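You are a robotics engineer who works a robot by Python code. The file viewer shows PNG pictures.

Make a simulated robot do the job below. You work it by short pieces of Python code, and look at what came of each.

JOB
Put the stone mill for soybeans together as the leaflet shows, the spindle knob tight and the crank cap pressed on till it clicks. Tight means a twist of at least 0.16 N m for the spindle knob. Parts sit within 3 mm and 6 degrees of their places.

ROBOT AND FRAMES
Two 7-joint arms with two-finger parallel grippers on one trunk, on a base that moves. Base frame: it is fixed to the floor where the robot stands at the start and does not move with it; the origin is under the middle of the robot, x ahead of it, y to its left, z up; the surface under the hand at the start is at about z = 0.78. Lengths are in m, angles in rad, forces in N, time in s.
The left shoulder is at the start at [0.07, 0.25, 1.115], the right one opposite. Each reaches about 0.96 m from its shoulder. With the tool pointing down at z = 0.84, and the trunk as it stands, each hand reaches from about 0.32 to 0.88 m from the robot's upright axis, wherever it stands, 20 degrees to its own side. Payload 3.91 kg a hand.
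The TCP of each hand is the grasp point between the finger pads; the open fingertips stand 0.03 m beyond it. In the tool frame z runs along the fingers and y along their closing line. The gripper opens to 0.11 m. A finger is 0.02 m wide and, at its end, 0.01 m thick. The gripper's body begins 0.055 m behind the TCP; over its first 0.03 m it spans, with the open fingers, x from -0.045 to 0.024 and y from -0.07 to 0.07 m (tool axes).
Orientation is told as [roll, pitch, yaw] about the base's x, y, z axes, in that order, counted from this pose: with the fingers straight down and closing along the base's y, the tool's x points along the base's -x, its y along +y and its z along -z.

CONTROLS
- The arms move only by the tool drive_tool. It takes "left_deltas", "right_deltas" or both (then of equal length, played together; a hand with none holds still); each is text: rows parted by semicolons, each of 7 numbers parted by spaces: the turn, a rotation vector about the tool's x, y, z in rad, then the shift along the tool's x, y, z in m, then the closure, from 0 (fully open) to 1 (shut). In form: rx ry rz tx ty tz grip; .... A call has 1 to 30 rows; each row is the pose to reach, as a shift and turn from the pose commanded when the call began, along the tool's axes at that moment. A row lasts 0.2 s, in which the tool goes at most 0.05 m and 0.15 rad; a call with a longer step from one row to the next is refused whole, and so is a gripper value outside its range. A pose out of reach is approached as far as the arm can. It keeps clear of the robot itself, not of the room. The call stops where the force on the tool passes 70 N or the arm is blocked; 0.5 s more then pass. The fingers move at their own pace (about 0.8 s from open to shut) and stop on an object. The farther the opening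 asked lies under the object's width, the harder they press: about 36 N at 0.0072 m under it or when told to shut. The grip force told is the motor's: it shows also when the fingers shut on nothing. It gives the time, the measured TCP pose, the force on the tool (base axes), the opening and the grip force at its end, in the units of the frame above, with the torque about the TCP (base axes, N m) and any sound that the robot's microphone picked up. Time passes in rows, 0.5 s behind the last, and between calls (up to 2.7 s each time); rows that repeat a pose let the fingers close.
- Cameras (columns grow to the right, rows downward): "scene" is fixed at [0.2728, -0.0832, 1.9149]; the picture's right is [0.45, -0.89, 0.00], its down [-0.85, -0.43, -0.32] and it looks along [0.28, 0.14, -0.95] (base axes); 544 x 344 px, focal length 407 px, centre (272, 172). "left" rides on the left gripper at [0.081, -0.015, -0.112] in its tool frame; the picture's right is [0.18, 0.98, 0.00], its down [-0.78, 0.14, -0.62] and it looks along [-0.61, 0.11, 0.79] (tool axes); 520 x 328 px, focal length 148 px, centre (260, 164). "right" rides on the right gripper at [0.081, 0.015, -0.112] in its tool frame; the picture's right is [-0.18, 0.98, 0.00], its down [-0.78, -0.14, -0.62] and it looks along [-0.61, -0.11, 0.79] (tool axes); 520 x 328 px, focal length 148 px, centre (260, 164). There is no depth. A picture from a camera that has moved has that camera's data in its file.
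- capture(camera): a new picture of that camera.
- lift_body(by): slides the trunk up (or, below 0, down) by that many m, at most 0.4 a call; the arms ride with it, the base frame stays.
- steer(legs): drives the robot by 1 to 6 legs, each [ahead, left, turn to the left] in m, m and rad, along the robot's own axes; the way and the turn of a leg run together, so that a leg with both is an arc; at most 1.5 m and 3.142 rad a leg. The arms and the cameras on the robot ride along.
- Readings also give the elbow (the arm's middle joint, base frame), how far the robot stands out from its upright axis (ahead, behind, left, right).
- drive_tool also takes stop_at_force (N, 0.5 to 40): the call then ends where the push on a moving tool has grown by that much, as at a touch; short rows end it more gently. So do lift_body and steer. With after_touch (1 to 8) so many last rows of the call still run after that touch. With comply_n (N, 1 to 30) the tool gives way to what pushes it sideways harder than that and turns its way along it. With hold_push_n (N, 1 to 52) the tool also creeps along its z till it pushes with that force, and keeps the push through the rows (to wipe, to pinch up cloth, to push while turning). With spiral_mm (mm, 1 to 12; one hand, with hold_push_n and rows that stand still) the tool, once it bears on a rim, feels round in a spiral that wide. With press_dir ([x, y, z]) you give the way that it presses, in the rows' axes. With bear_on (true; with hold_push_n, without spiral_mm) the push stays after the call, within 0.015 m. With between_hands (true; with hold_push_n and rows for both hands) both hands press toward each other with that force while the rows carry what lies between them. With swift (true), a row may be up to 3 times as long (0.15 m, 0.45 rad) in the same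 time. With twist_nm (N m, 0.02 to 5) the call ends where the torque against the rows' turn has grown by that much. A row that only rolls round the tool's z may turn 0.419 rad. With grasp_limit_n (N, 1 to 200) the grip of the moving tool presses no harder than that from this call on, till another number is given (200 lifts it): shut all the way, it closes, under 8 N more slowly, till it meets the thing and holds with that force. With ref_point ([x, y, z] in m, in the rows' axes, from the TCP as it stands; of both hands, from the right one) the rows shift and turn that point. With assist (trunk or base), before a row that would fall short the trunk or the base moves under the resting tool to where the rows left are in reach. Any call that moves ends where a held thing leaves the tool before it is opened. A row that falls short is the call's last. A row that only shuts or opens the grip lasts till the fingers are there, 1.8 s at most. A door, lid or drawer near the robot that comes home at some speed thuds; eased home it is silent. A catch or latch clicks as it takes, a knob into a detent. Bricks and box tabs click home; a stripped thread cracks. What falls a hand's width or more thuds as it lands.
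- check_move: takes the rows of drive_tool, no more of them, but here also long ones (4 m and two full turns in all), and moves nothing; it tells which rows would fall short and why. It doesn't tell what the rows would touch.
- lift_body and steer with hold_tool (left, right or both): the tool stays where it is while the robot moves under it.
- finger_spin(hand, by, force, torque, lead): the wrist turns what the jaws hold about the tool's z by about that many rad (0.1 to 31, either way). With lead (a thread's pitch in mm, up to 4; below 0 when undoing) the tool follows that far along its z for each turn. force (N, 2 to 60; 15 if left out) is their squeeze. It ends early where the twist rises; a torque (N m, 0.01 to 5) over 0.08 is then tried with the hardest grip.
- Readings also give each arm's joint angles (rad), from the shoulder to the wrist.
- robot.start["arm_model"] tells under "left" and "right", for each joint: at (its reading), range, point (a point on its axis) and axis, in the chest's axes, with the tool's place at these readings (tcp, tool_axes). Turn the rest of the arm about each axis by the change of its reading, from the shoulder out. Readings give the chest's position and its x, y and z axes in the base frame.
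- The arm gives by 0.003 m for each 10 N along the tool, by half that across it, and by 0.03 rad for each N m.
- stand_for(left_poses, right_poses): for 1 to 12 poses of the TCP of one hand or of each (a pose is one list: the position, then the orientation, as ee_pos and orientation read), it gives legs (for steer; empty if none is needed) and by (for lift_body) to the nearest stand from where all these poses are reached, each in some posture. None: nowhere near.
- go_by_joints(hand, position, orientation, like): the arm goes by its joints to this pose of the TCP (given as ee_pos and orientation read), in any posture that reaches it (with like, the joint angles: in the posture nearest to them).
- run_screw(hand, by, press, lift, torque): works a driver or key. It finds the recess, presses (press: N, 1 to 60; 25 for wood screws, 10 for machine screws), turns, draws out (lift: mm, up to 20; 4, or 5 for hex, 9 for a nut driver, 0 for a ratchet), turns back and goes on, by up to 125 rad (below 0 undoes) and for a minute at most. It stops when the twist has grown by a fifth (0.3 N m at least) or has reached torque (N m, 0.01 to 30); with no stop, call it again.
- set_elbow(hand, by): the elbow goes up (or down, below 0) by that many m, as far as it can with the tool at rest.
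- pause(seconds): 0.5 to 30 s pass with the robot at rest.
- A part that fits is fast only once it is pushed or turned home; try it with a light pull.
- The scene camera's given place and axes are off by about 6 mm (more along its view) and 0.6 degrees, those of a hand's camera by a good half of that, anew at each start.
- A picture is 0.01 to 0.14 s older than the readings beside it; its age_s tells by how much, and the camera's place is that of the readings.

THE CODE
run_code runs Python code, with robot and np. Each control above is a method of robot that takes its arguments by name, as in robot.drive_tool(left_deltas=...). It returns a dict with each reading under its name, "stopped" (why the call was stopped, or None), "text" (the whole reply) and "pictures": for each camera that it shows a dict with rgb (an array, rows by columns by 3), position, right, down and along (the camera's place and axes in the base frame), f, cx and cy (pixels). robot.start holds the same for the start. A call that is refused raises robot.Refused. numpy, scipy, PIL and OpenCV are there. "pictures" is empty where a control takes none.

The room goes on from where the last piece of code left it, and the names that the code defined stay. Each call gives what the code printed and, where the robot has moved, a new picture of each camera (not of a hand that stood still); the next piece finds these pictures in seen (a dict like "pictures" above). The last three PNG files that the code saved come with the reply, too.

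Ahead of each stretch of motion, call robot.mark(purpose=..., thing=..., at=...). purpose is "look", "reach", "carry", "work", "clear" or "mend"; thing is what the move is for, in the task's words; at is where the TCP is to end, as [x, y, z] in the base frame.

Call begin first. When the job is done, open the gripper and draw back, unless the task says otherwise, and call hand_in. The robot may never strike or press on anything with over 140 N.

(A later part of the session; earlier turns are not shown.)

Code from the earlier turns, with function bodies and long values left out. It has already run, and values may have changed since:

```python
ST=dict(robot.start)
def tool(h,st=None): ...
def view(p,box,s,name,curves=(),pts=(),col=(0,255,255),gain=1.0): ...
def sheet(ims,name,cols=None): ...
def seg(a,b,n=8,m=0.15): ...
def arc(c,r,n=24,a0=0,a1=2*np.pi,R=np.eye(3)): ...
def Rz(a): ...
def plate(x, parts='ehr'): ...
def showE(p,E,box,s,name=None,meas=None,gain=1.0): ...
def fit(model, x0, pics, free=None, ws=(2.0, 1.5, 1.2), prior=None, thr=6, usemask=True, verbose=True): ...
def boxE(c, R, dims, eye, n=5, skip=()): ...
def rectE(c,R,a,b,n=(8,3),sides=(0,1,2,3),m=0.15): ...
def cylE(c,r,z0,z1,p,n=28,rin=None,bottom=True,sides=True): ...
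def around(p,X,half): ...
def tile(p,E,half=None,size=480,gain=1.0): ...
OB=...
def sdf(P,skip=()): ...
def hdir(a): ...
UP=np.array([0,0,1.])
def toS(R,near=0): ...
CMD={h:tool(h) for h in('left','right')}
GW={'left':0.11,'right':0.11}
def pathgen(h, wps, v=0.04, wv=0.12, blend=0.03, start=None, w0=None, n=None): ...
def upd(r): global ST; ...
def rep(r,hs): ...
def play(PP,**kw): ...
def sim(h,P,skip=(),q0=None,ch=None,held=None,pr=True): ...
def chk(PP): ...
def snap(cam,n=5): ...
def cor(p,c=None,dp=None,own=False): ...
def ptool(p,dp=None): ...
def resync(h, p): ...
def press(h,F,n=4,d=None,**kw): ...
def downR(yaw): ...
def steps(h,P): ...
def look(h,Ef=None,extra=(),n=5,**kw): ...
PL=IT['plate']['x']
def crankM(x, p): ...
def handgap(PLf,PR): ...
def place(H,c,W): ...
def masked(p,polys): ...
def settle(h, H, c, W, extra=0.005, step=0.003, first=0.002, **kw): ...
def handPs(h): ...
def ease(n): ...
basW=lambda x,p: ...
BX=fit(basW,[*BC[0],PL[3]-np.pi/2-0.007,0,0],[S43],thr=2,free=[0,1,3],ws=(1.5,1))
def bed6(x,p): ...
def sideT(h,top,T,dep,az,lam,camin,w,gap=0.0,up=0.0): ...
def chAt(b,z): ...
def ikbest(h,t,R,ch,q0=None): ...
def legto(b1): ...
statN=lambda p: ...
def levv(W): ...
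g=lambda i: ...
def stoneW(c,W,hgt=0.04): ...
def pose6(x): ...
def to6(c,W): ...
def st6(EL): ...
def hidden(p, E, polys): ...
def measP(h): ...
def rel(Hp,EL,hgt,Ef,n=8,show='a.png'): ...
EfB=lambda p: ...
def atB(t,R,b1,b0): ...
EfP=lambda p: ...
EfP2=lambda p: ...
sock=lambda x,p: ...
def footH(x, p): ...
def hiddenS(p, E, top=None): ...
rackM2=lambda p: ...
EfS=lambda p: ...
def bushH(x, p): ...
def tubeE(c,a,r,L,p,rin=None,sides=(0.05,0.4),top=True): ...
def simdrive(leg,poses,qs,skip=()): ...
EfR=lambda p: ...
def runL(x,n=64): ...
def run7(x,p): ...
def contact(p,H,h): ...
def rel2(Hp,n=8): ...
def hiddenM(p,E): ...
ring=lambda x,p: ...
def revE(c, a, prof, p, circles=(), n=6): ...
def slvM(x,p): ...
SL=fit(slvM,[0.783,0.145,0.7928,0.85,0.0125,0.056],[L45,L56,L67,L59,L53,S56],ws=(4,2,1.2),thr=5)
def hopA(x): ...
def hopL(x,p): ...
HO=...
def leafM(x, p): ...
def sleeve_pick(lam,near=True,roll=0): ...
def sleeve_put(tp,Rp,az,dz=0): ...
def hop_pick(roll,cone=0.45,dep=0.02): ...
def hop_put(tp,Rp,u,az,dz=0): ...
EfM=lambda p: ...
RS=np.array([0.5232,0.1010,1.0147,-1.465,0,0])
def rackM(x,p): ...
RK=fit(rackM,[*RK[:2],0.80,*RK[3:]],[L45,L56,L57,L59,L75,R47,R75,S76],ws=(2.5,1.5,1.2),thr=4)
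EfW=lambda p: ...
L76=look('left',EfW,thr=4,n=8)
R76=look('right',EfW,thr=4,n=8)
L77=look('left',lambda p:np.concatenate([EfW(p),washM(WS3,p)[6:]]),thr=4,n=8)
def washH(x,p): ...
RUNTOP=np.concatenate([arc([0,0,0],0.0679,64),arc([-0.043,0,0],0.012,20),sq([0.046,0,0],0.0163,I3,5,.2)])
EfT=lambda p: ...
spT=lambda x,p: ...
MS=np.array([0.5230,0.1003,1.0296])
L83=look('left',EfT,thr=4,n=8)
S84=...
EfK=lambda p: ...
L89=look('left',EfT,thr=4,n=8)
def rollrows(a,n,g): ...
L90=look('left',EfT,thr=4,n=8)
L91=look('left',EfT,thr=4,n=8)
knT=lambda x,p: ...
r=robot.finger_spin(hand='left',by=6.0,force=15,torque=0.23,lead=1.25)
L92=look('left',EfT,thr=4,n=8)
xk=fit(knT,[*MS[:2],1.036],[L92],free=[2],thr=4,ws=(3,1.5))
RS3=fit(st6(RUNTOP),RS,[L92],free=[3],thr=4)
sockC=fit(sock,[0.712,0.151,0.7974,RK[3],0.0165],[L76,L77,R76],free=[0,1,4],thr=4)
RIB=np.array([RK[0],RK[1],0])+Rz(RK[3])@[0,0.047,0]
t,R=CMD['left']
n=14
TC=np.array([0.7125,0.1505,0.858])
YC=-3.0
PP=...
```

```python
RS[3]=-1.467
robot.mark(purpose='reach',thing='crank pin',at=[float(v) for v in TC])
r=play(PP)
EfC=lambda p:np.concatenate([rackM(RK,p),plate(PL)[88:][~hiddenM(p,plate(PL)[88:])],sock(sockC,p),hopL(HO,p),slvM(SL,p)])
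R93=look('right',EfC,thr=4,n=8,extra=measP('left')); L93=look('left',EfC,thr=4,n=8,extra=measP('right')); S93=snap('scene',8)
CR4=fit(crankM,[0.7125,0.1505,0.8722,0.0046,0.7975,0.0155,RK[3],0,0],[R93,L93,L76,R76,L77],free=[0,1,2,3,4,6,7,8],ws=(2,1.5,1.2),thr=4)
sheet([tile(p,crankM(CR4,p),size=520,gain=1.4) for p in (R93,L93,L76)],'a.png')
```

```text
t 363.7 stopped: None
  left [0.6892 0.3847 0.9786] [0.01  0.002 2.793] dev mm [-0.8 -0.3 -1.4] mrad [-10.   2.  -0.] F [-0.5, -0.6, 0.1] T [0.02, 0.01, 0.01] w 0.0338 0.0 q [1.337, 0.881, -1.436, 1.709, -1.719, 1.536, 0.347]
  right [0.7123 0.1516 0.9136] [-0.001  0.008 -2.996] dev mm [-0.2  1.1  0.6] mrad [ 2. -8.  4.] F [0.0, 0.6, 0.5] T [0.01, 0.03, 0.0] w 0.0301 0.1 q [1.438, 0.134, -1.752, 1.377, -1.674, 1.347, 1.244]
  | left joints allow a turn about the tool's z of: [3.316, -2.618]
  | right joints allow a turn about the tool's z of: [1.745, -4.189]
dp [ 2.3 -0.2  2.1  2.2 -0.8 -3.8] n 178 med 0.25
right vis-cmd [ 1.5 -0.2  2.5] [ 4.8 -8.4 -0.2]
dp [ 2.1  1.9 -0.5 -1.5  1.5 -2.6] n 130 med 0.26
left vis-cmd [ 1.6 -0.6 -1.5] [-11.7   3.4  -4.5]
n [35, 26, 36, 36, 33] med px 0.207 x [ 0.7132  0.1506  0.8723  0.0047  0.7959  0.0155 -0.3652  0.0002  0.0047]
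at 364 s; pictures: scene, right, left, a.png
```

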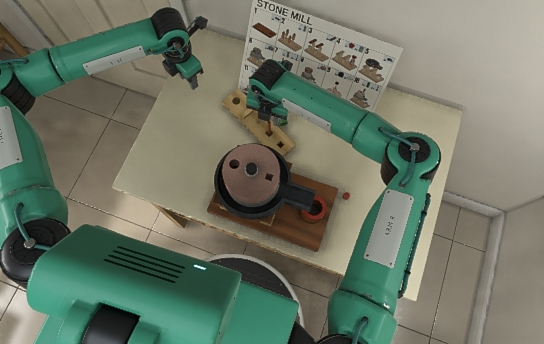

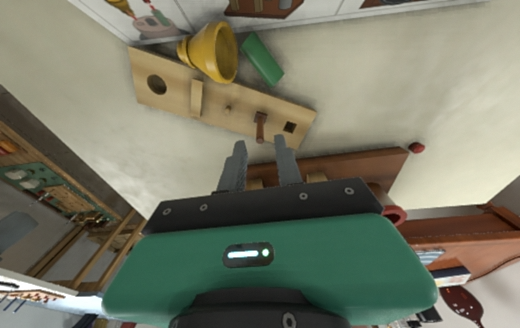

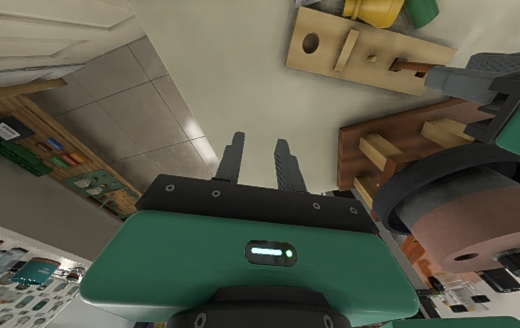

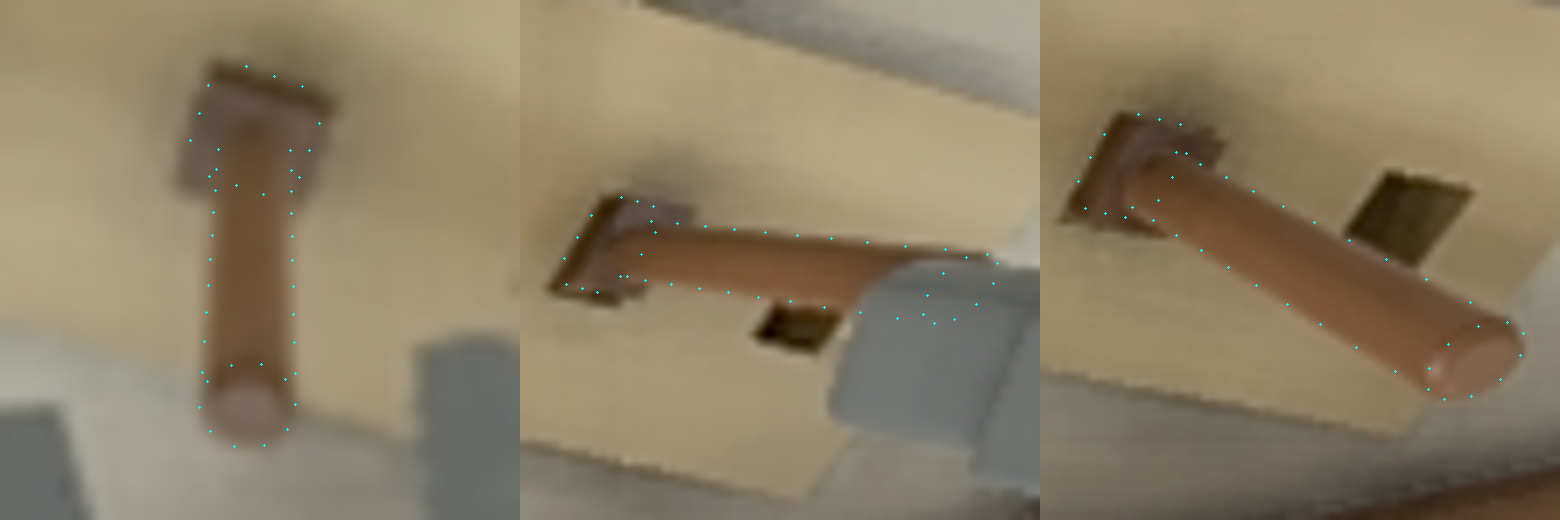

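```python
resync('right',R93); TC=np.array([0.7129,0.1507,0.858]); Rc_=downR(YC)
r=play({'right':pathgen('right',[(TC+UP*0.035,Rc_,0.027),(TC,Rc_,0.022)],n=5,blend=0.01)})
R94=look('right',EfC,thr=4,n=8); t,R=ptool(R94); print('pin in tool',np.round(R.T@(TC-t)*1e3,1))
x=fit(crankM,[*TC[:2],0.8723,0.0047,0.800,0.0155,RK[3],0,0],[R94],free=[0,1],thr=4); print('pin in tool',np.round(R.T@(np.array([x[0],x[1],0.858])-t)*1e3,1))
showE(R94,crankM(x,R94),(220,100,300,190),10,'a.png',gain=1.3)
```

```text
resync [ 1.5 -0.2  2.5] [ 4.8 -8.4 -0.2]
t 365.4 stopped: None
  right [0.7114 0.15   0.857 ] [-0.002 -0.011 -2.998] dev mm [-1.5 -0.7 -1. ] mrad [ 0. 11.  2.] F [0.4, -0.4, 0.0] T [-0.01, -0.01, 0.0] w 0.0221 0.1 q [1.358, 0.11, -1.787, 1.3, -1.71, 1.286, 1.211]
  | right joints allow a turn about the tool's z of: [1.745, -4.189]
dp [ 1.5  1.   1.4  0.5 -0.6 -2.4] n 161 med 0.23
right vis-cmd [-0.3 -0.6 -0. ] [ 2.3  9.1 -0.5]
pin in tool [ 0.4 -0.6 -0. ]
n [30] med px 0.216 x [ 0.7138  0.1507  0.8723  0.0047  0.8     0.0155 -0.3482  0.      0.    ]
pin in tool [ 1.2 -0.5 -0. ]
at 365 s; pictures: scene, right, a.png
```

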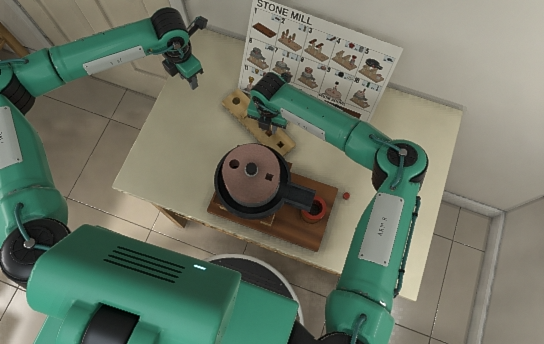

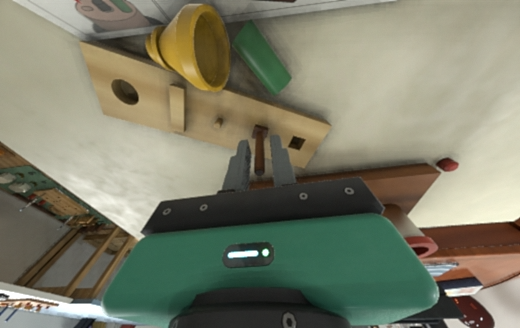

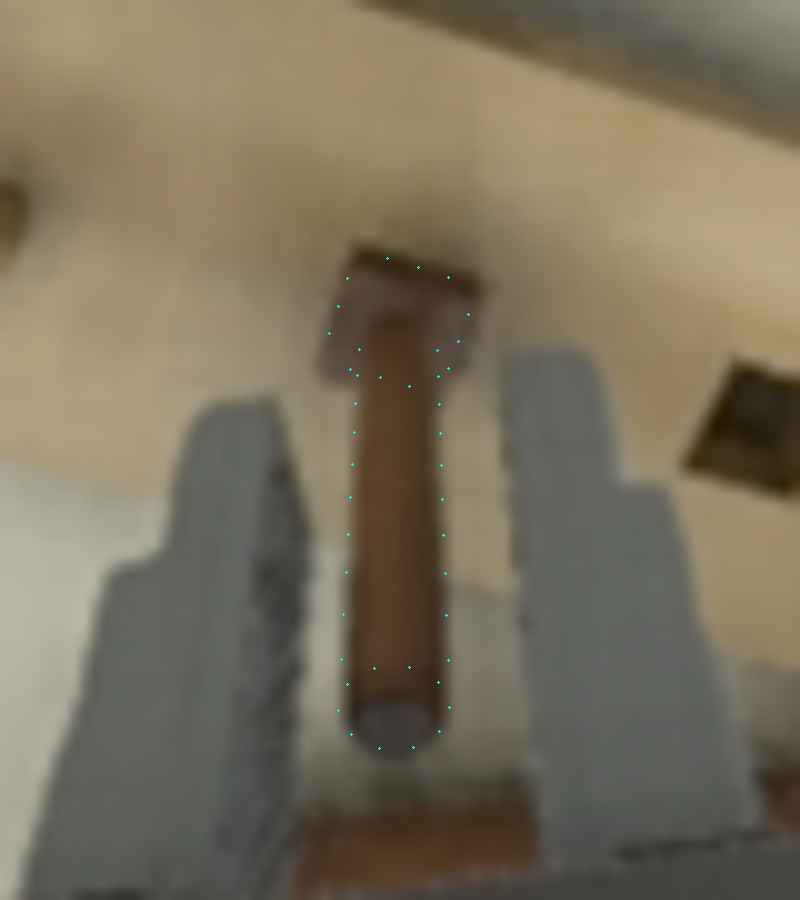

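```python
resync('right',R94); t,R=CMD['right']; t=t+R[:,1]*-0.0005
P=[(t,R,0.014),(t,R,0.0),(t,R,0.0)]+[(t+UP*z,R,0.0) for z in(0.005,0.014,0.028,0.05,0.075)]
SOCK=RS[:3]+hdir(RS[3])*0.046
robot.mark(purpose='carry',thing='crank pin',at=[float(v) for v in SOCK+UP*0.054])
r=play({'right':P})
R95=look('right',EfC,thr=4,n=10,extra=measP('left')); L95=look('left',EfC,thr=4,n=10,extra=measP('right'))
W_=R.T@Rz(RK[3]); y0=np.arctan2(W_[1,0],W_[0,0]); print(y0)
def footH2(x,p):
    t,R=ptool(p); K=np.array([[1,1,0],[-1,1,0],[-1,-1,0],[1,-1,0]])*x[4]/2@Rz(x[3]).T+x[:3]; o=np.argsort(-K[:,0]); i,j=o[0],o[1]; k=(2*i-j)%4 if abs(i-j)==1 else (i+(1 if i==0 else -1))%4
    d=np.array([0,0,x[5]]); E=[seg(K[i],K[j],7,.15),seg(K[i]+d,K[j]+d,7,.15),seg(K[j],K[j]+d,4,.2),seg(K[k]+d,K[i]+d,4,.3)]
    return np.concatenate(E)@R.T+t
xf=fit(footH2,[0.0004,0,0.054,y0,0.015,0.022],[R95],free=[0,1,5],usemask=False,thr=3,ws=(2.5,1.5,1.2))
masked(R95,[]); xs=fit(sock,sockC,[R95],free=[0,1,3,4],usemask=False)
sheet([showE(R95,np.concatenate([footH2(xf,R95),sock(xs,R95)]),(235,100,285,150),15,gain=1.3),view(cor(L95),around(L95,t+UP*0.04,45),8.3,None,gain=1.2)],'a.png')
```

```text
resync [-0.3 -0.6 -0. ] [ 2.3  9.1 -0.5]
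t 367.9 stopped: None
  right [0.7099 0.1511 0.9315] [-0.003 -0.004 -2.997] dev mm [-2.6  0.5 -1.5] mrad [ 0. -5.  3.] F [0.1, -0.3, 0.1] T [-0.02, 0.01, -0.01] w 0.0089 35.9 q [1.456, 0.141, -1.73, 1.395, -1.653, 1.375, 1.248]
  | right joints allow a turn about the tool's z of: [1.745, -4.189]
dp [ 1.2  0.3  1.4  1.6 -1.3 -2.9] n 176 med 0.24
right vis-cmd [-1.8  0.8 -0.3] [ 2.7 -6.7  0.1]
dp [ 1.5  0.7  0.  -0.6 -2.  -3.7] n 131 med 0.2
left vis-cmd [ 0.9 -1.6 -1. ] [-10.8  -0.   -5.6]
0.4892566868094596
n [22] med px 0.068 x [0.001  0.0002 0.054  0.4893 0.015  0.0182]
n [20] med px 0.041 x [ 0.7126  0.1518  0.7974 -0.3344  0.0173]
at 368 s; pictures: scene, right, a.png
```

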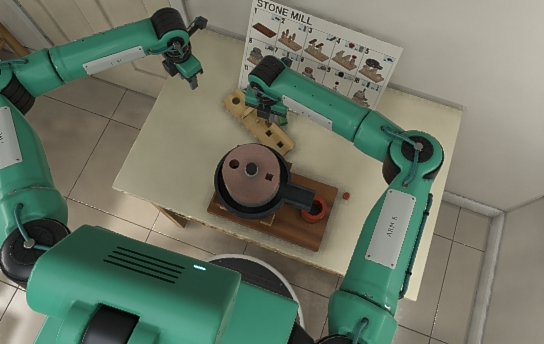

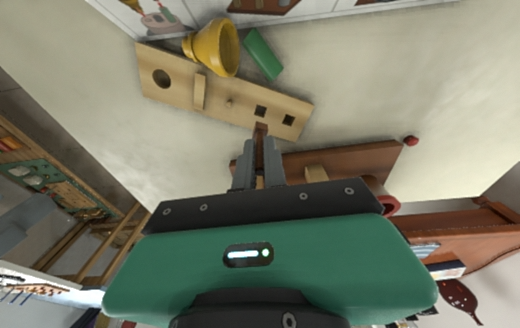

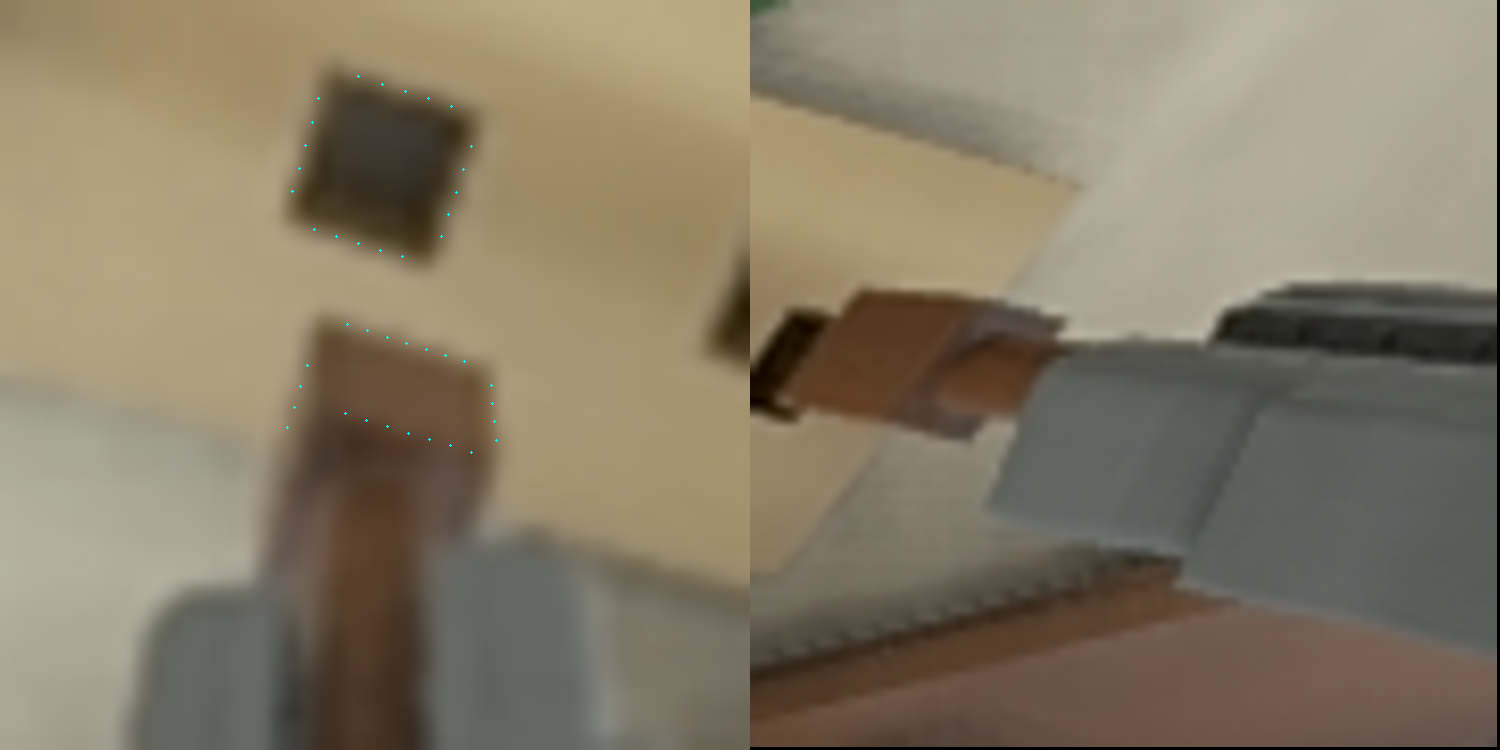

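```python
def footB(x,p):
    if p['cam']=='right': return footH2(x,p)
    t,R=ptool(R95); F=R@Rz(x[3]); c=t+R@(x[:3]+np.array([0,0,x[5]/2])); return boxE(c,F,[x[4],x[4],x[5]],cor(p)['position'],n=12)
masked(L95,[]); xf2=fit(footB,xf,[R95,L95],free=[0,1,2,4,5],usemask=False,thr=3,ws=(2,1.2))
tile(L95,footB(xf2,L95),size=600,gain=1.3).save('a.png')
HCR=(np.array([(xf[0]+xf2[0])/2,0.0001,xf2[2]]),Rz(0.487)@np.diag([1,-1,-1.])); FL=xf2[5]
OB.pop('crank',None); resync('right',R95); resync('left',L95)
t,R=CMD['right']; Wf=R@HCR[1]; yf=np.arctan2(Wf[1,0],Wf[0,0]); yT=yf+((RS[3]-yf+np.pi/4)%(np.pi/2)-np.pi/4); print(yf,yT)
tg,Rg=place(HCR,SOCK+UP*(FL+0.007),Rz(yT)); print(tg,toS(Rg,-3))
crP=np.array([[a,b_,z] for a in(-.009,.009) for b_ in(-.009,.009) for z in(0.054,0.074)])
ribM=lambda x,p:rectE(x[:3],Rz(RK[3]),x[3],x[4],n=(8,2),m=.12)
xr=fit(ribM,[*RIB[:2],0.806,0.048,0.013],[L76,L77,L93,R93,R94,R76],thr=3,ws=(2.5,1.5,1.2))
n=14; TRB=np.array([xr[0],xr[1],0.7974+0.0315])
PP={'right':pathgen('right',[(np.array([0.69,0.12,1.11]),None,0.0),(tg+UP*0.025,Rg,0.0),(tg,Rg,0.0)],n=n,blend=0.05),
    'left':[(CMD['left'][0],CMD['left'][1],0.034)]*5+pathgen('left',[(TRB+[0,0.03,0.08],None,0.032),(TRB+UP*0.03,downR(RK[3]+np.pi),0.03)],n=n-5,blend=0.04)}
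sim('right',PP['right'],held=crP); sim('left',PP['left']); print(steps('left',PP['left']),steps('right',PP['right']),handgap(PP['left'],PP['right'])); chk(PP)
```

```text
n [22, 26] med px 0.184 x [0.0009 0.     0.0531 0.4893 0.0155 0.0189]
resync [-1.8  0.8 -0.3] [ 2.7 -6.7  0.1]
resync [ 0.9 -1.6 -1. ] [-10.8  -0.   -5.6]
-0.34573856948674736 0.10379632679489653
[0.5271 0.0548 1.0937] [ 0.      0.     -2.5508]
n [20, 20, 20, 19, 19, 18] med px 0.15 x [0.7447 0.2398 0.8051 0.0499 0.014 ]
right rows 14 ikerr 0.000 margin 0.38 {'fing': (0.0335, 'mspin', 13), 'body': (0.0712, 'rim0', 0), 'arm': (0.1072, 'runner', 0), 'held': (0.0052, 'runner', 13)}
left rows 14 ikerr 0.000 margin 0.5 {'fing': (0.0135, 'hopper', 13), 'body': (0.0364, 'leaf', 13), 'arm': (0.1184, 'leaf', 13)}
(np.float64(0.0272), np.float64(0.005)) (np.float64(0.0291), np.float64(0.075)) 0.117
check: every row is in reach
at 368 s; pictures: scene, a.png
```

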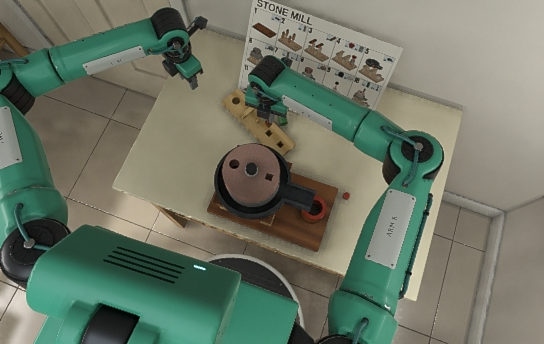

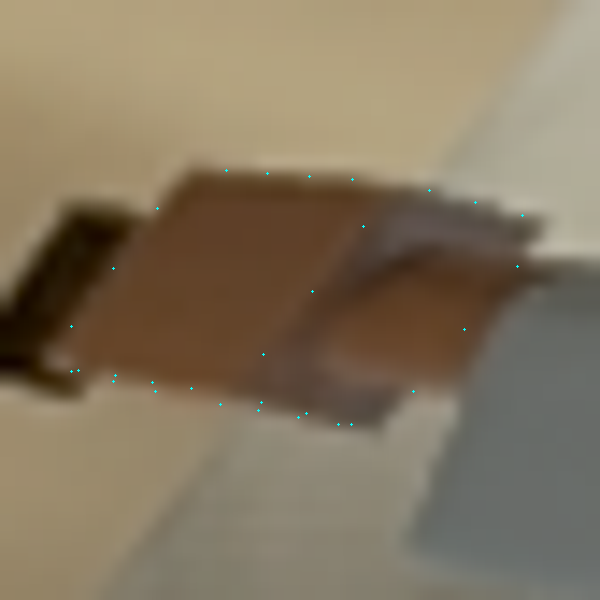

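```python
r=play(PP)
R96=look('right',EfT,thr=4,n=10); t,R=ptool(R96); print('foot bottom-SOCK',np.round((t+R@(HCR[0]+[0,0,FL])-SOCK)*1e3,1))
xs=fit(sock,[*SOCK,RS[3],0.0163],[R96],free=[0,1],thr=4,usemask=False)
showE(R96,np.concatenate([footH2(xf2,R96),st6(RUNTOP)(RS,R96)]),(235,95,290,150),15,'a.png',gain=1.3)
showE(R96,EfT(R96),(120,0,440,200),4,'b.png',gain=1.3)
```

```text
t 372.0 stopped: None
  right [0.5279 0.0561 1.093 ] [ 0.    -0.008 -2.553] dev mm [ 0.8  1.3 -0.7] mrad [-4.  7. -2.] F [-0.1, -0.7, 0.0] T [0.01, 0.04, -0.02] w 0.0089 35.5 q [1.663, 0.391, -1.557, 2.135, -1.468, 1.571, 1.276]
  left [0.7411 0.2408 0.858 ] [-0.003 -0.001  2.802] dev mm [-3.6  1.  -0.9] mrad [ 3. -0.  9.] F [0.0, -0.5, -0.1] T [-0.04, 0.02, -0.02] w 0.0297 0.1 q [1.201, 0.497, -1.518, 1.424, -1.883, 1.401, 0.483]
  | left joints allow a turn about the tool's z of: [3.491, -2.618]
  | right joints allow a turn about the tool's z of: [1.745, -4.189]
dp [ 2.1  0.9  0.9  0.4 -0.5 -2.6] n 128 med 0.17
right vis-cmd [ 3.1  1.8 -0.1] [-3.4  5.5 -3.5]
foot bottom-SOCK [2.7 1.6 6.9]
n [17] med px 0.121 x [ 0.5278  0.0544  1.0147 -1.467   0.0163]
at 372 s; pictures: scene, right, left, a.png, b.png
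```

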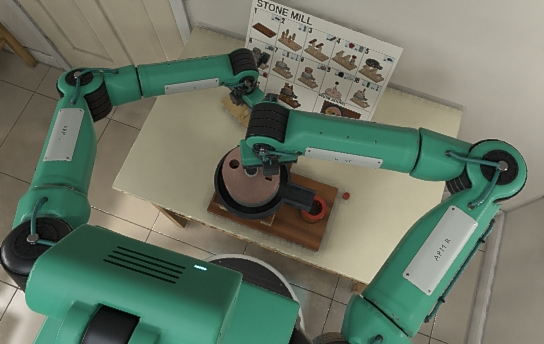

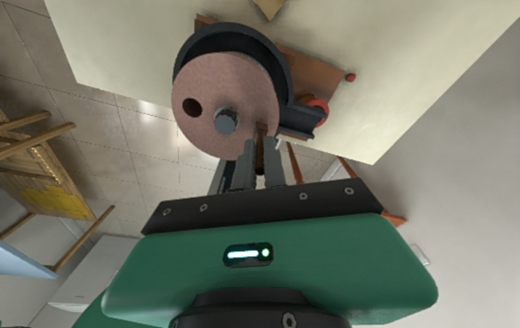

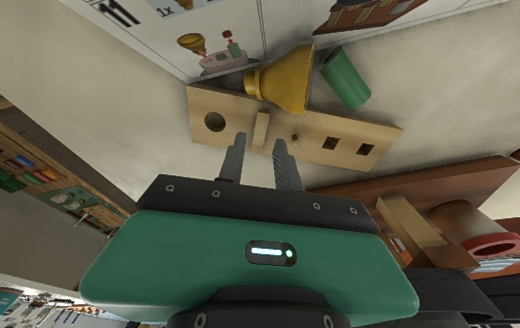

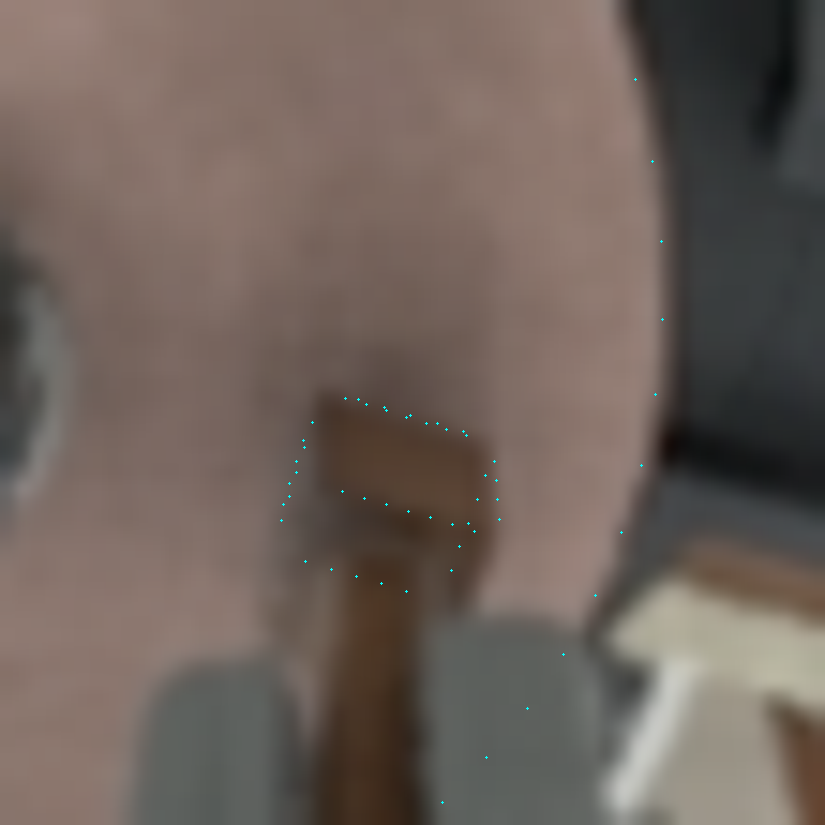

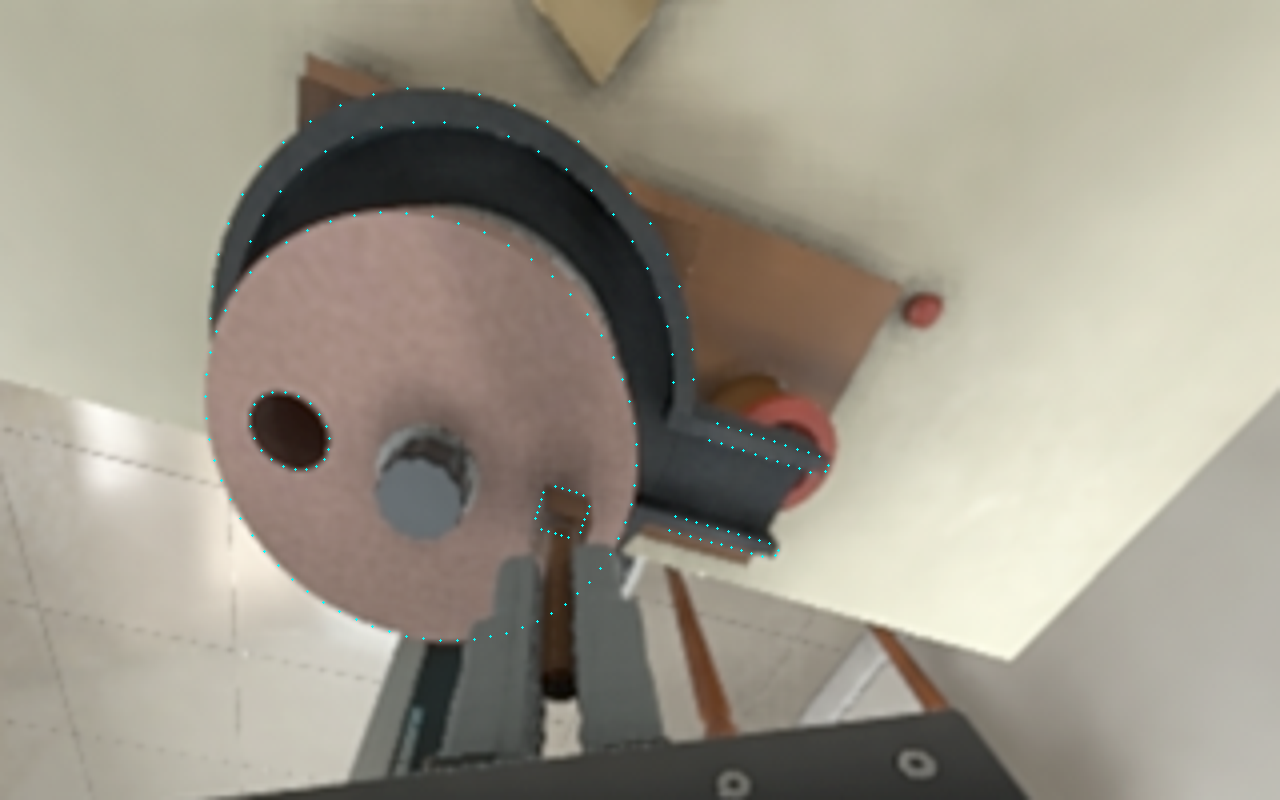

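```python
RUNV=RUNTOP[:84]
x=fit(st6(RUNV),RS,[R96],free=[0,1,2,3],thr=4); xb=fit(lambda x,p:basW(x,p)[~hiddenS(p,basW(BX,p))],BX,[R96],free=[0,1,3],thr=4)
for p in (L92,L91,L90,L89,L83,S93,S84): fit(st6(RUNV),RS,[p],free=[0,1,3],thr=4); fit(lambda x,p:basW(x,p)[~hiddenS(p,basW(BX,p))] if p['cam']!='scene' else basW(x,p)[48:],BX,[p],free=[0,1,3],thr=4)
SK=x[:3]+hdir(x[3])*0.046; print(SK,SOCK)
showE(R96,st6(RUNTOP)(x,R96),(160,40,300,170),7,'b.png',gain=1.3)
```

```text
n [55] med px 0.116 x [ 0.5236  0.1011  1.0149 -1.4569  0.      0.    ]
n [73] med px 0.141 x [ 0.5239  0.1007  0.9445 -1.4507  0.      0.    ]
n [55] med px 0.111 x [ 0.5232  0.101   1.0147 -1.469   0.      0.    ]
n [38] med px 0.121 x [ 0.5238  0.1005  0.9445 -1.4465  0.      0.    ]
n [51] med px 0.177 x [ 0.5232  0.1011  1.0147 -1.4662  0.      0.    ]
n [42] med px 0.104 x [ 0.5239  0.1007  0.9445 -1.4512  0.      0.    ]
n [53] med px 0.187 x [ 0.5232  0.101   1.0147 -1.4689  0.      0.    ]
n [53] med px 0.091 x [ 0.5239  0.1007  0.9445 -1.4497  0.      0.    ]
n [56] med px 0.153 x [ 0.5232  0.1011  1.0147 -1.4626  0.      0.    ]
n [46] med px 0.106 x [ 0.5239  0.1007  0.9445 -1.4405  0.      0.    ]
n [43] med px 0.099 x [ 0.5232  0.1011  1.0147 -1.4617  0.      0.    ]
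n [78] med px 0.158 x [ 0.5239  0.1005  0.9445 -1.451   0.      0.    ]
n [74] med px 0.157 x [ 0.5231  0.1009  1.0147 -1.4634  0.      0.    ]
n [81] med px 0.113 x [ 0.5233  0.1001  0.9445 -1.4468  0.      0.    ]
n [78] med px 0.15 x [ 0.523   0.1009  1.0147 -1.465   0.      0.    ]
n [79] med px 0.111 x [ 0.5235  0.1002  0.9445 -1.4463  0.      0.    ]
[0.5288 0.0554 1.0149] [0.528  0.0552 1.0147]
at 372 s; pictures: b.png
```

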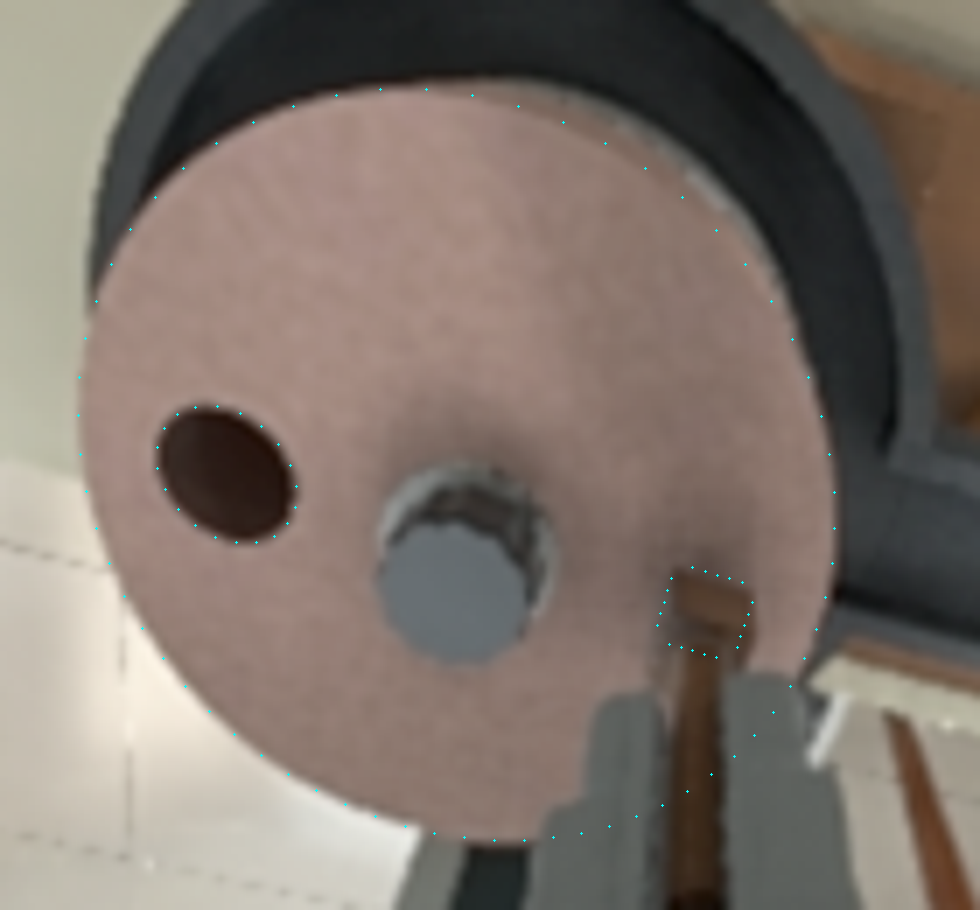

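```python
RS=np.array([0.5233,0.1010,1.0148,-1.463,0,0]); SOCK=RS[:3]+hdir(RS[3])*0.046; yT+=0.004
resync('right',R96); tg,Rg=place(HCR,SOCK+UP*(FL+0.0035),Rz(yT))
r=play({'right':[(tg+UP*0.0015,Rg,0.0),(tg,Rg,0.0)]})
R97=look('right',EfT,thr=4,n=10); t,R=ptool(R97); print('foot bottom-SOCK',np.round((t+R@(HCR[0]+[0,0,FL])-SOCK)*1e3,1))
showE(R97,np.concatenate([footH2(xf2,R97),st6(RUNTOP)(RS,R97)]),(235,100,285,150),16,'a.png',gain=1.3)
```

```text
resync [ 3.1  1.8 -0.1] [-3.4  5.5 -3.5]
t 372.7 stopped: None
  right [0.5253 0.0553 1.0892] [ 0.002  0.    -2.541] dev mm [-2.1  0.5 -1.1] mrad [-2. -1.  6.] F [0.0, 0.3, 0.3] T [0.0, 0.0, 0.04] w 0.0089 35.6 q [1.66, 0.394, -1.562, 2.152, -1.482, 1.564, 1.281]
  | right joints allow a turn about the tool's z of: [1.745, -4.189]
dp [ 1.   0.8  1.3  0.1 -0.6 -3. ] n 128 med 0.16
right vis-cmd [-1.1  0.   0. ] [-0.1 -2.1  2.4]
foot bottom-SOCK [-0.9  0.   3.5]
at 373 s; pictures: scene, right, a.png
```

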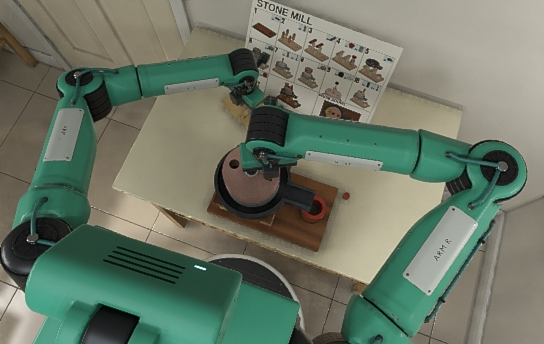

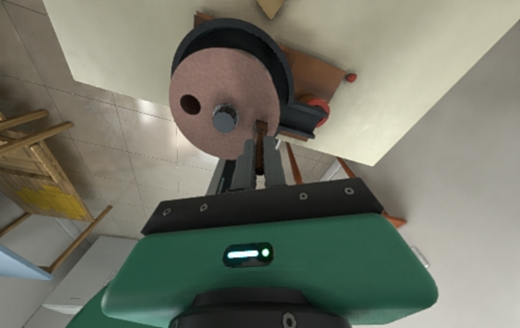

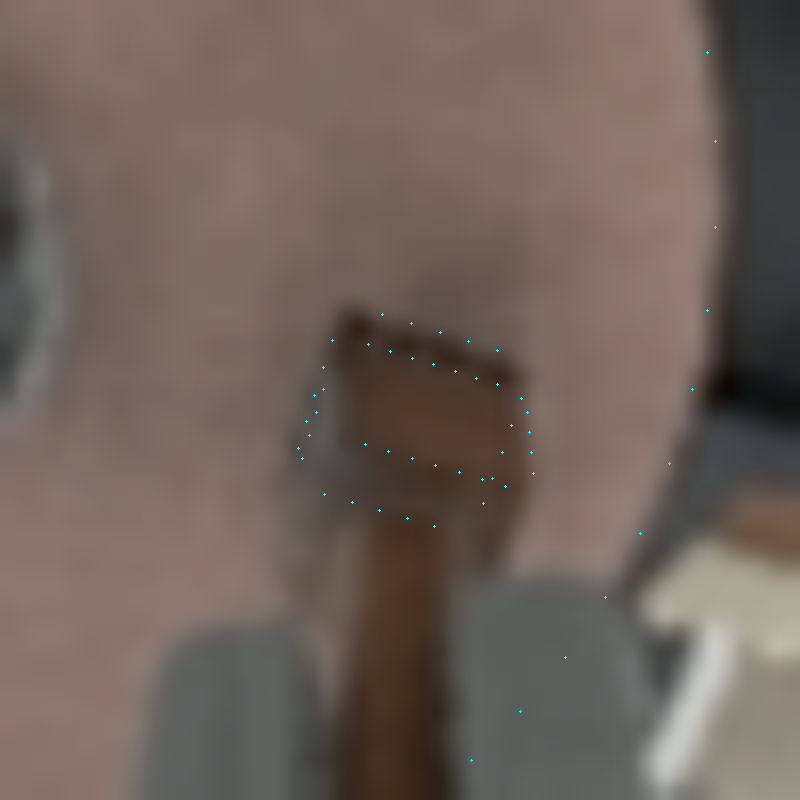

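```python
resync('right',R97)
r=settle('right',HCR,SOCK+[-0.0002,0,0],Rz(yT),extra=0.006,step=0.003,first=0.001,stop_at_force=8)
R98=look('right',EfT,thr=4,n=8); t,R=ptool(R98); print('foot top-SOCK',np.round((t+R@HCR[0]-SOCK)*1e3,1))
showE(R98,np.concatenate([footH2(xf2,R98),st6(RUNTOP)(RS,R98)]),(235,100,285,150),16,'a.png',gain=1.3)
```

```text
resync [-1.1  0.   0. ] [-0.1 -2.1  2.4]
t 375.6 stopped: stopped in row 11 (right hand): the force on the tool changed by as much as was asked; the commanded pose now lies on the row's line, as far along as the tool got
  right [0.525  0.0541 1.0671] [ 0.002  0.    -2.543] dev mm [-2.2 -0.7  5.2] mrad [-2. -1.  4.] F [-0.4, -0.3, -0.5] T [0.02, 0.0, -0.01] w 0.0089 35.6 q [1.637, 0.393, -1.602, 2.155, -1.527, 1.534, 1.283]
  | right joints allow a turn about the tool's z of: [1.745, -4.189]
  | stopped in row 11 (right hand): the force on the tool changed by as much as was asked; the commanded pose now lies on the row's line, as far along as the tool got
left to go mm [-2.2 -0.7 -0.8]
dp [ 1.3  1.6  1.6  0.7 -0.5 -2.9] n 120 med 0.15
right vis-cmd [1.9 0.8 1.7] [ 0.8 -0.2 -1.8]
foot top-SOCK [-0.5  0.1  0.9]
at 376 s; pictures: scene, right, a.png
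```

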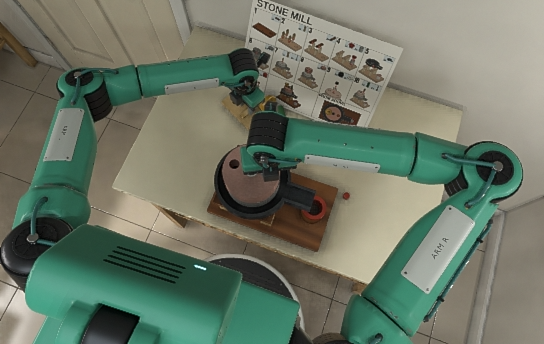

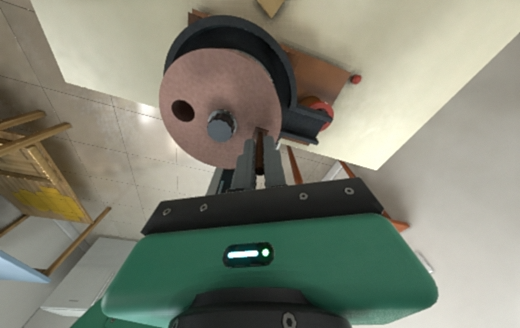

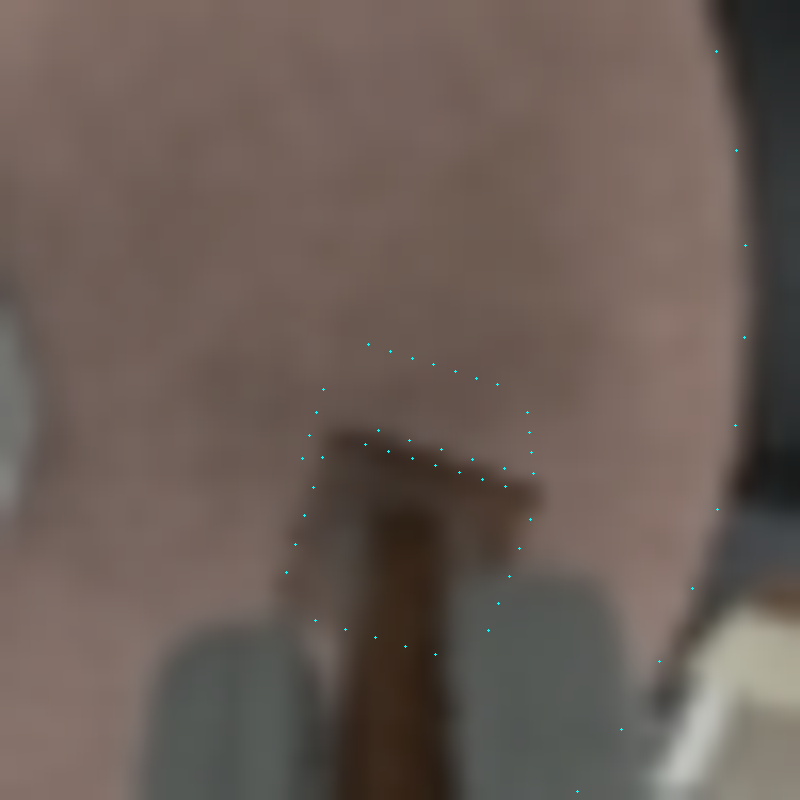

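```python
robot.mark(purpose='work',thing='crank pin',at=[float(v) for v in SOCK+UP*0.053])
r=press('right',16,n=4)
R99=look('right',EfT,thr=4,n=8); t,R=ptool(R99); print('foot top-SOCK',np.round((t+R@HCR[0]-SOCK)*1e3,1))
EfC2=lambda p:np.concatenate([EfC(p),ribM(xr,p)])
L99=look('left',EfC2,thr=4,n=8); showE(L99,EfC2(L99),(170,30,420,190),5,'a.png',gain=1.2)
```

```text
t 376.7 stopped: None
  right [0.5249 0.0543 1.0669] [ 0.004  0.    -2.543] dev mm [-0.1  0.2 -0.2] mrad [-2. -1. -0.] F [-0.6, -1.7, 15.0] T [-0.12, 0.07, 0.0] w 0.0089 36.2 q [1.634, 0.393, -1.602, 2.152, -1.529, 1.536, 1.279]
  | right joints allow a turn about the tool's z of: [1.745, -4.189]
went [-0.1  0.2 -0.2] [-0.09, -1.57, 14.99]
dp [ 1.2  1.6  1.6  0.5 -0.7 -3.1] n 122 med 0.15
right vis-cmd [1.9 0.9 1.7] [ 1.  -0.4 -1.9]
foot top-SOCK [-0.5  0.2  0.6]
dp [ 1.5  0.1 -0.1  2.   2.3 -2.5] n 198 med 0.25
left vis-cmd [-1.  -0.9 -1.3] [5.1 1.7 5.2]
at 377 s; pictures: scene, a.png
```

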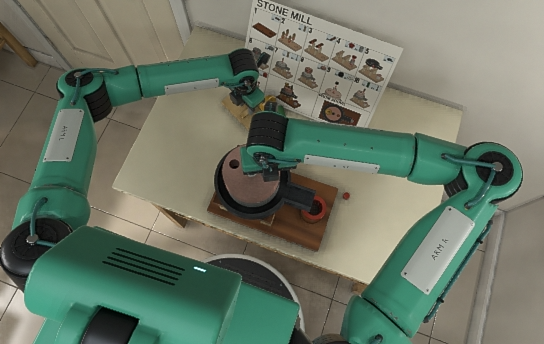

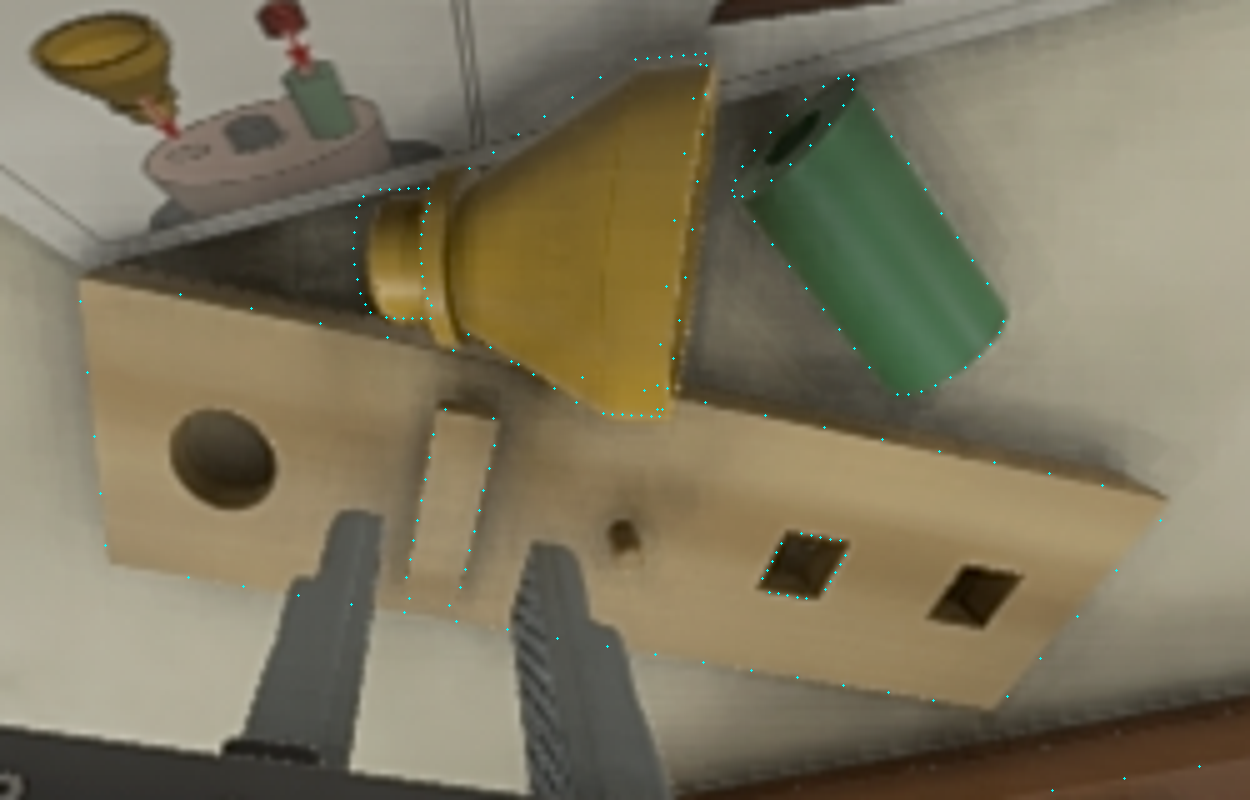

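```python
PIN=np.array([SOCK[0]-0.0003,SOCK[1],1.085]); OB['pin']=('c',PIN[:2].copy(),0.005,1.0,1.086)
resync('left',L99); t,R=ptool(R99); CMD['right']=(t-UP*0.0045,R); t,R=CMD['right']
tp,Rp=sleeve_pick(0.48,False)
P0=[(t+UP*0.004,R,0.0),(t+UP*0.004,R,0.022),(t+UP*0.014,R,0.034)]
n=13; Rrb=downR(RK[3]+np.pi); TRB=np.array([xr[0],xr[1],0.7974+0.0315])
PR=P0+pathgen('right',[(t+UP*0.07,None,0.036),(np.array([0.66,-0.02,1.09]),None,0.04),(np.array([0.745,-0.01,0.96]),Rp,0.042)],start=P0[-1][:2],w0=0.034,n=n,blend=0.03)
Pl=[(*CMD['left'],GW['left'])]*7+pathgen('left',[(TRB+UP*0.018,Rrb,0.028),(TRB,Rrb,0.026)],n=5,blend=0.005)+[(TRB,Rrb,0.018),(TRB,Rrb,0.0),(TRB,Rrb,0.0),(TRB,Rrb,0.0)]
PP={'left':Pl,'right':PR}
sim('right',PR[3:]); sim('left',Pl[:12],skip=('rib',)); print(len(Pl),len(PR),steps('left',Pl),steps('right',PR),handgap(Pl,PR)); chk(PP)
# the rack's way back: about its right end
RK0=np.array([0.668,0.197,0.117]); e0=np.array([RK[0],RK[1],0])+Rz(RK[3])@[0,-0.13,0]; e1=np.array([*RK0[:2],0])+Rz(RK0[2])@[0,-0.13,0]; print(e0,e1)
def rackpath(t0,R0,n=12):
    P=[]
    for u in ease(n):
        D=Rz((RK0[2]-RK[3])*u); o=e0+(e1-e0)*u*u; P.append((o+D@(t0-e0)+UP*0.0015*np.sin(np.pi*u),D@R0,0.0))
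    return P
P=rackpath(TRB,Rrb); sim('left',P,skip=('rib','rack')); print(handgap(P,[PR[-1]]*len(P)))
corner=np.array([[a,b_,0] for a in(-.035,.035) for b_ in np.linspace(-.13,.13,27)])@Rz(RK[3]).T+[RK[0],RK[1],0.79]
for u in (0,.1,.3,.6,1):
    D=Rz((RK0[2]-RK[3])*u); o=e0+(e1-e0)*u*u; print(u,sdf((corner-e0)@D.T+o,skip=('rack','rib','table','hopper')))
```

```text
resync [-1.  -0.9 -1.3] [5.1 1.7 5.2]
right rows 13 ikerr 0.000 margin 0.38 {'fing': (0.0089, 'pin', 2), 'body': (0.0584, 'pin', 0), 'arm': (0.1239, 'pin', 11)}
left rows 12 ikerr 0.000 margin 0.63 {'fing': (0.0009, 'rack', 11), 'body': (0.0216, 'leaf', 11), 'arm': (0.1041, 'leaf', 11)}
16 16 (np.float64(0.0086), np.float64(0.005)) (np.float64(0.0317), np.float64(0.095)) 0.15
check: every row is in reach
[0.6849 0.0748 0.    ] [0.6832 0.0679 0.    ]
left rows 12 ikerr 0.000 margin 0.65 {'fing': (0.0126, 'hopper', 0), 'body': (0.023, 'leaf', 0), 'arm': (0.058, 'rim3', 11)}
0.15
0 (-0.0006, 'leaf')
0.1 (0.0087, 'leaf')
0.3 (0.0206, 'green')
0.6 (0.0259, 'plate')
1 (0.0236, 'plate')
at 377 s; pictures: scene
```

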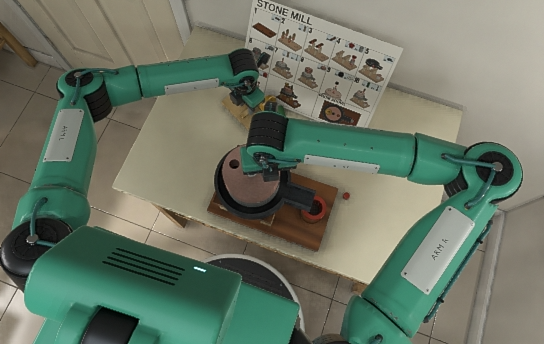

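```python
robot.mark(purpose='mend',thing='wooden rack',at=[float(v) for v in TRB])
r=play(PP)
```

```text
t 380.7 stopped: None
  left [0.7445 0.2421 0.8302] [0.004 0.003 2.794] dev mm [-0.2  2.3  1.3] mrad [-5. -1.  1.] F [-0.9, 0.2, 0.5] T [0.0, -0.01, 0.07] w 0.0133 35.3 q [1.168, 0.483, -1.527, 1.379, -1.897, 1.358, 0.452]
  right [ 0.7414 -0.0105  0.9571] [-0.001  0.472 -2.436] dev mm [-3.6 -0.5 -2.9] mrad [-5.  7. -1.] F [-0.1, -0.1, -0.3] T [-0.01, 0.0, -0.01] w 0.0416 0.1 q [1.391, 0.696, -1.658, 1.885, -2.084, 1.049, 0.731]
  | left joints allow a turn about the tool's z of: [3.491, -2.618]
  | right joints allow a turn about the tool's z of: [3.142, -4.189]
at 381 s; pictures: scene, right, left
```

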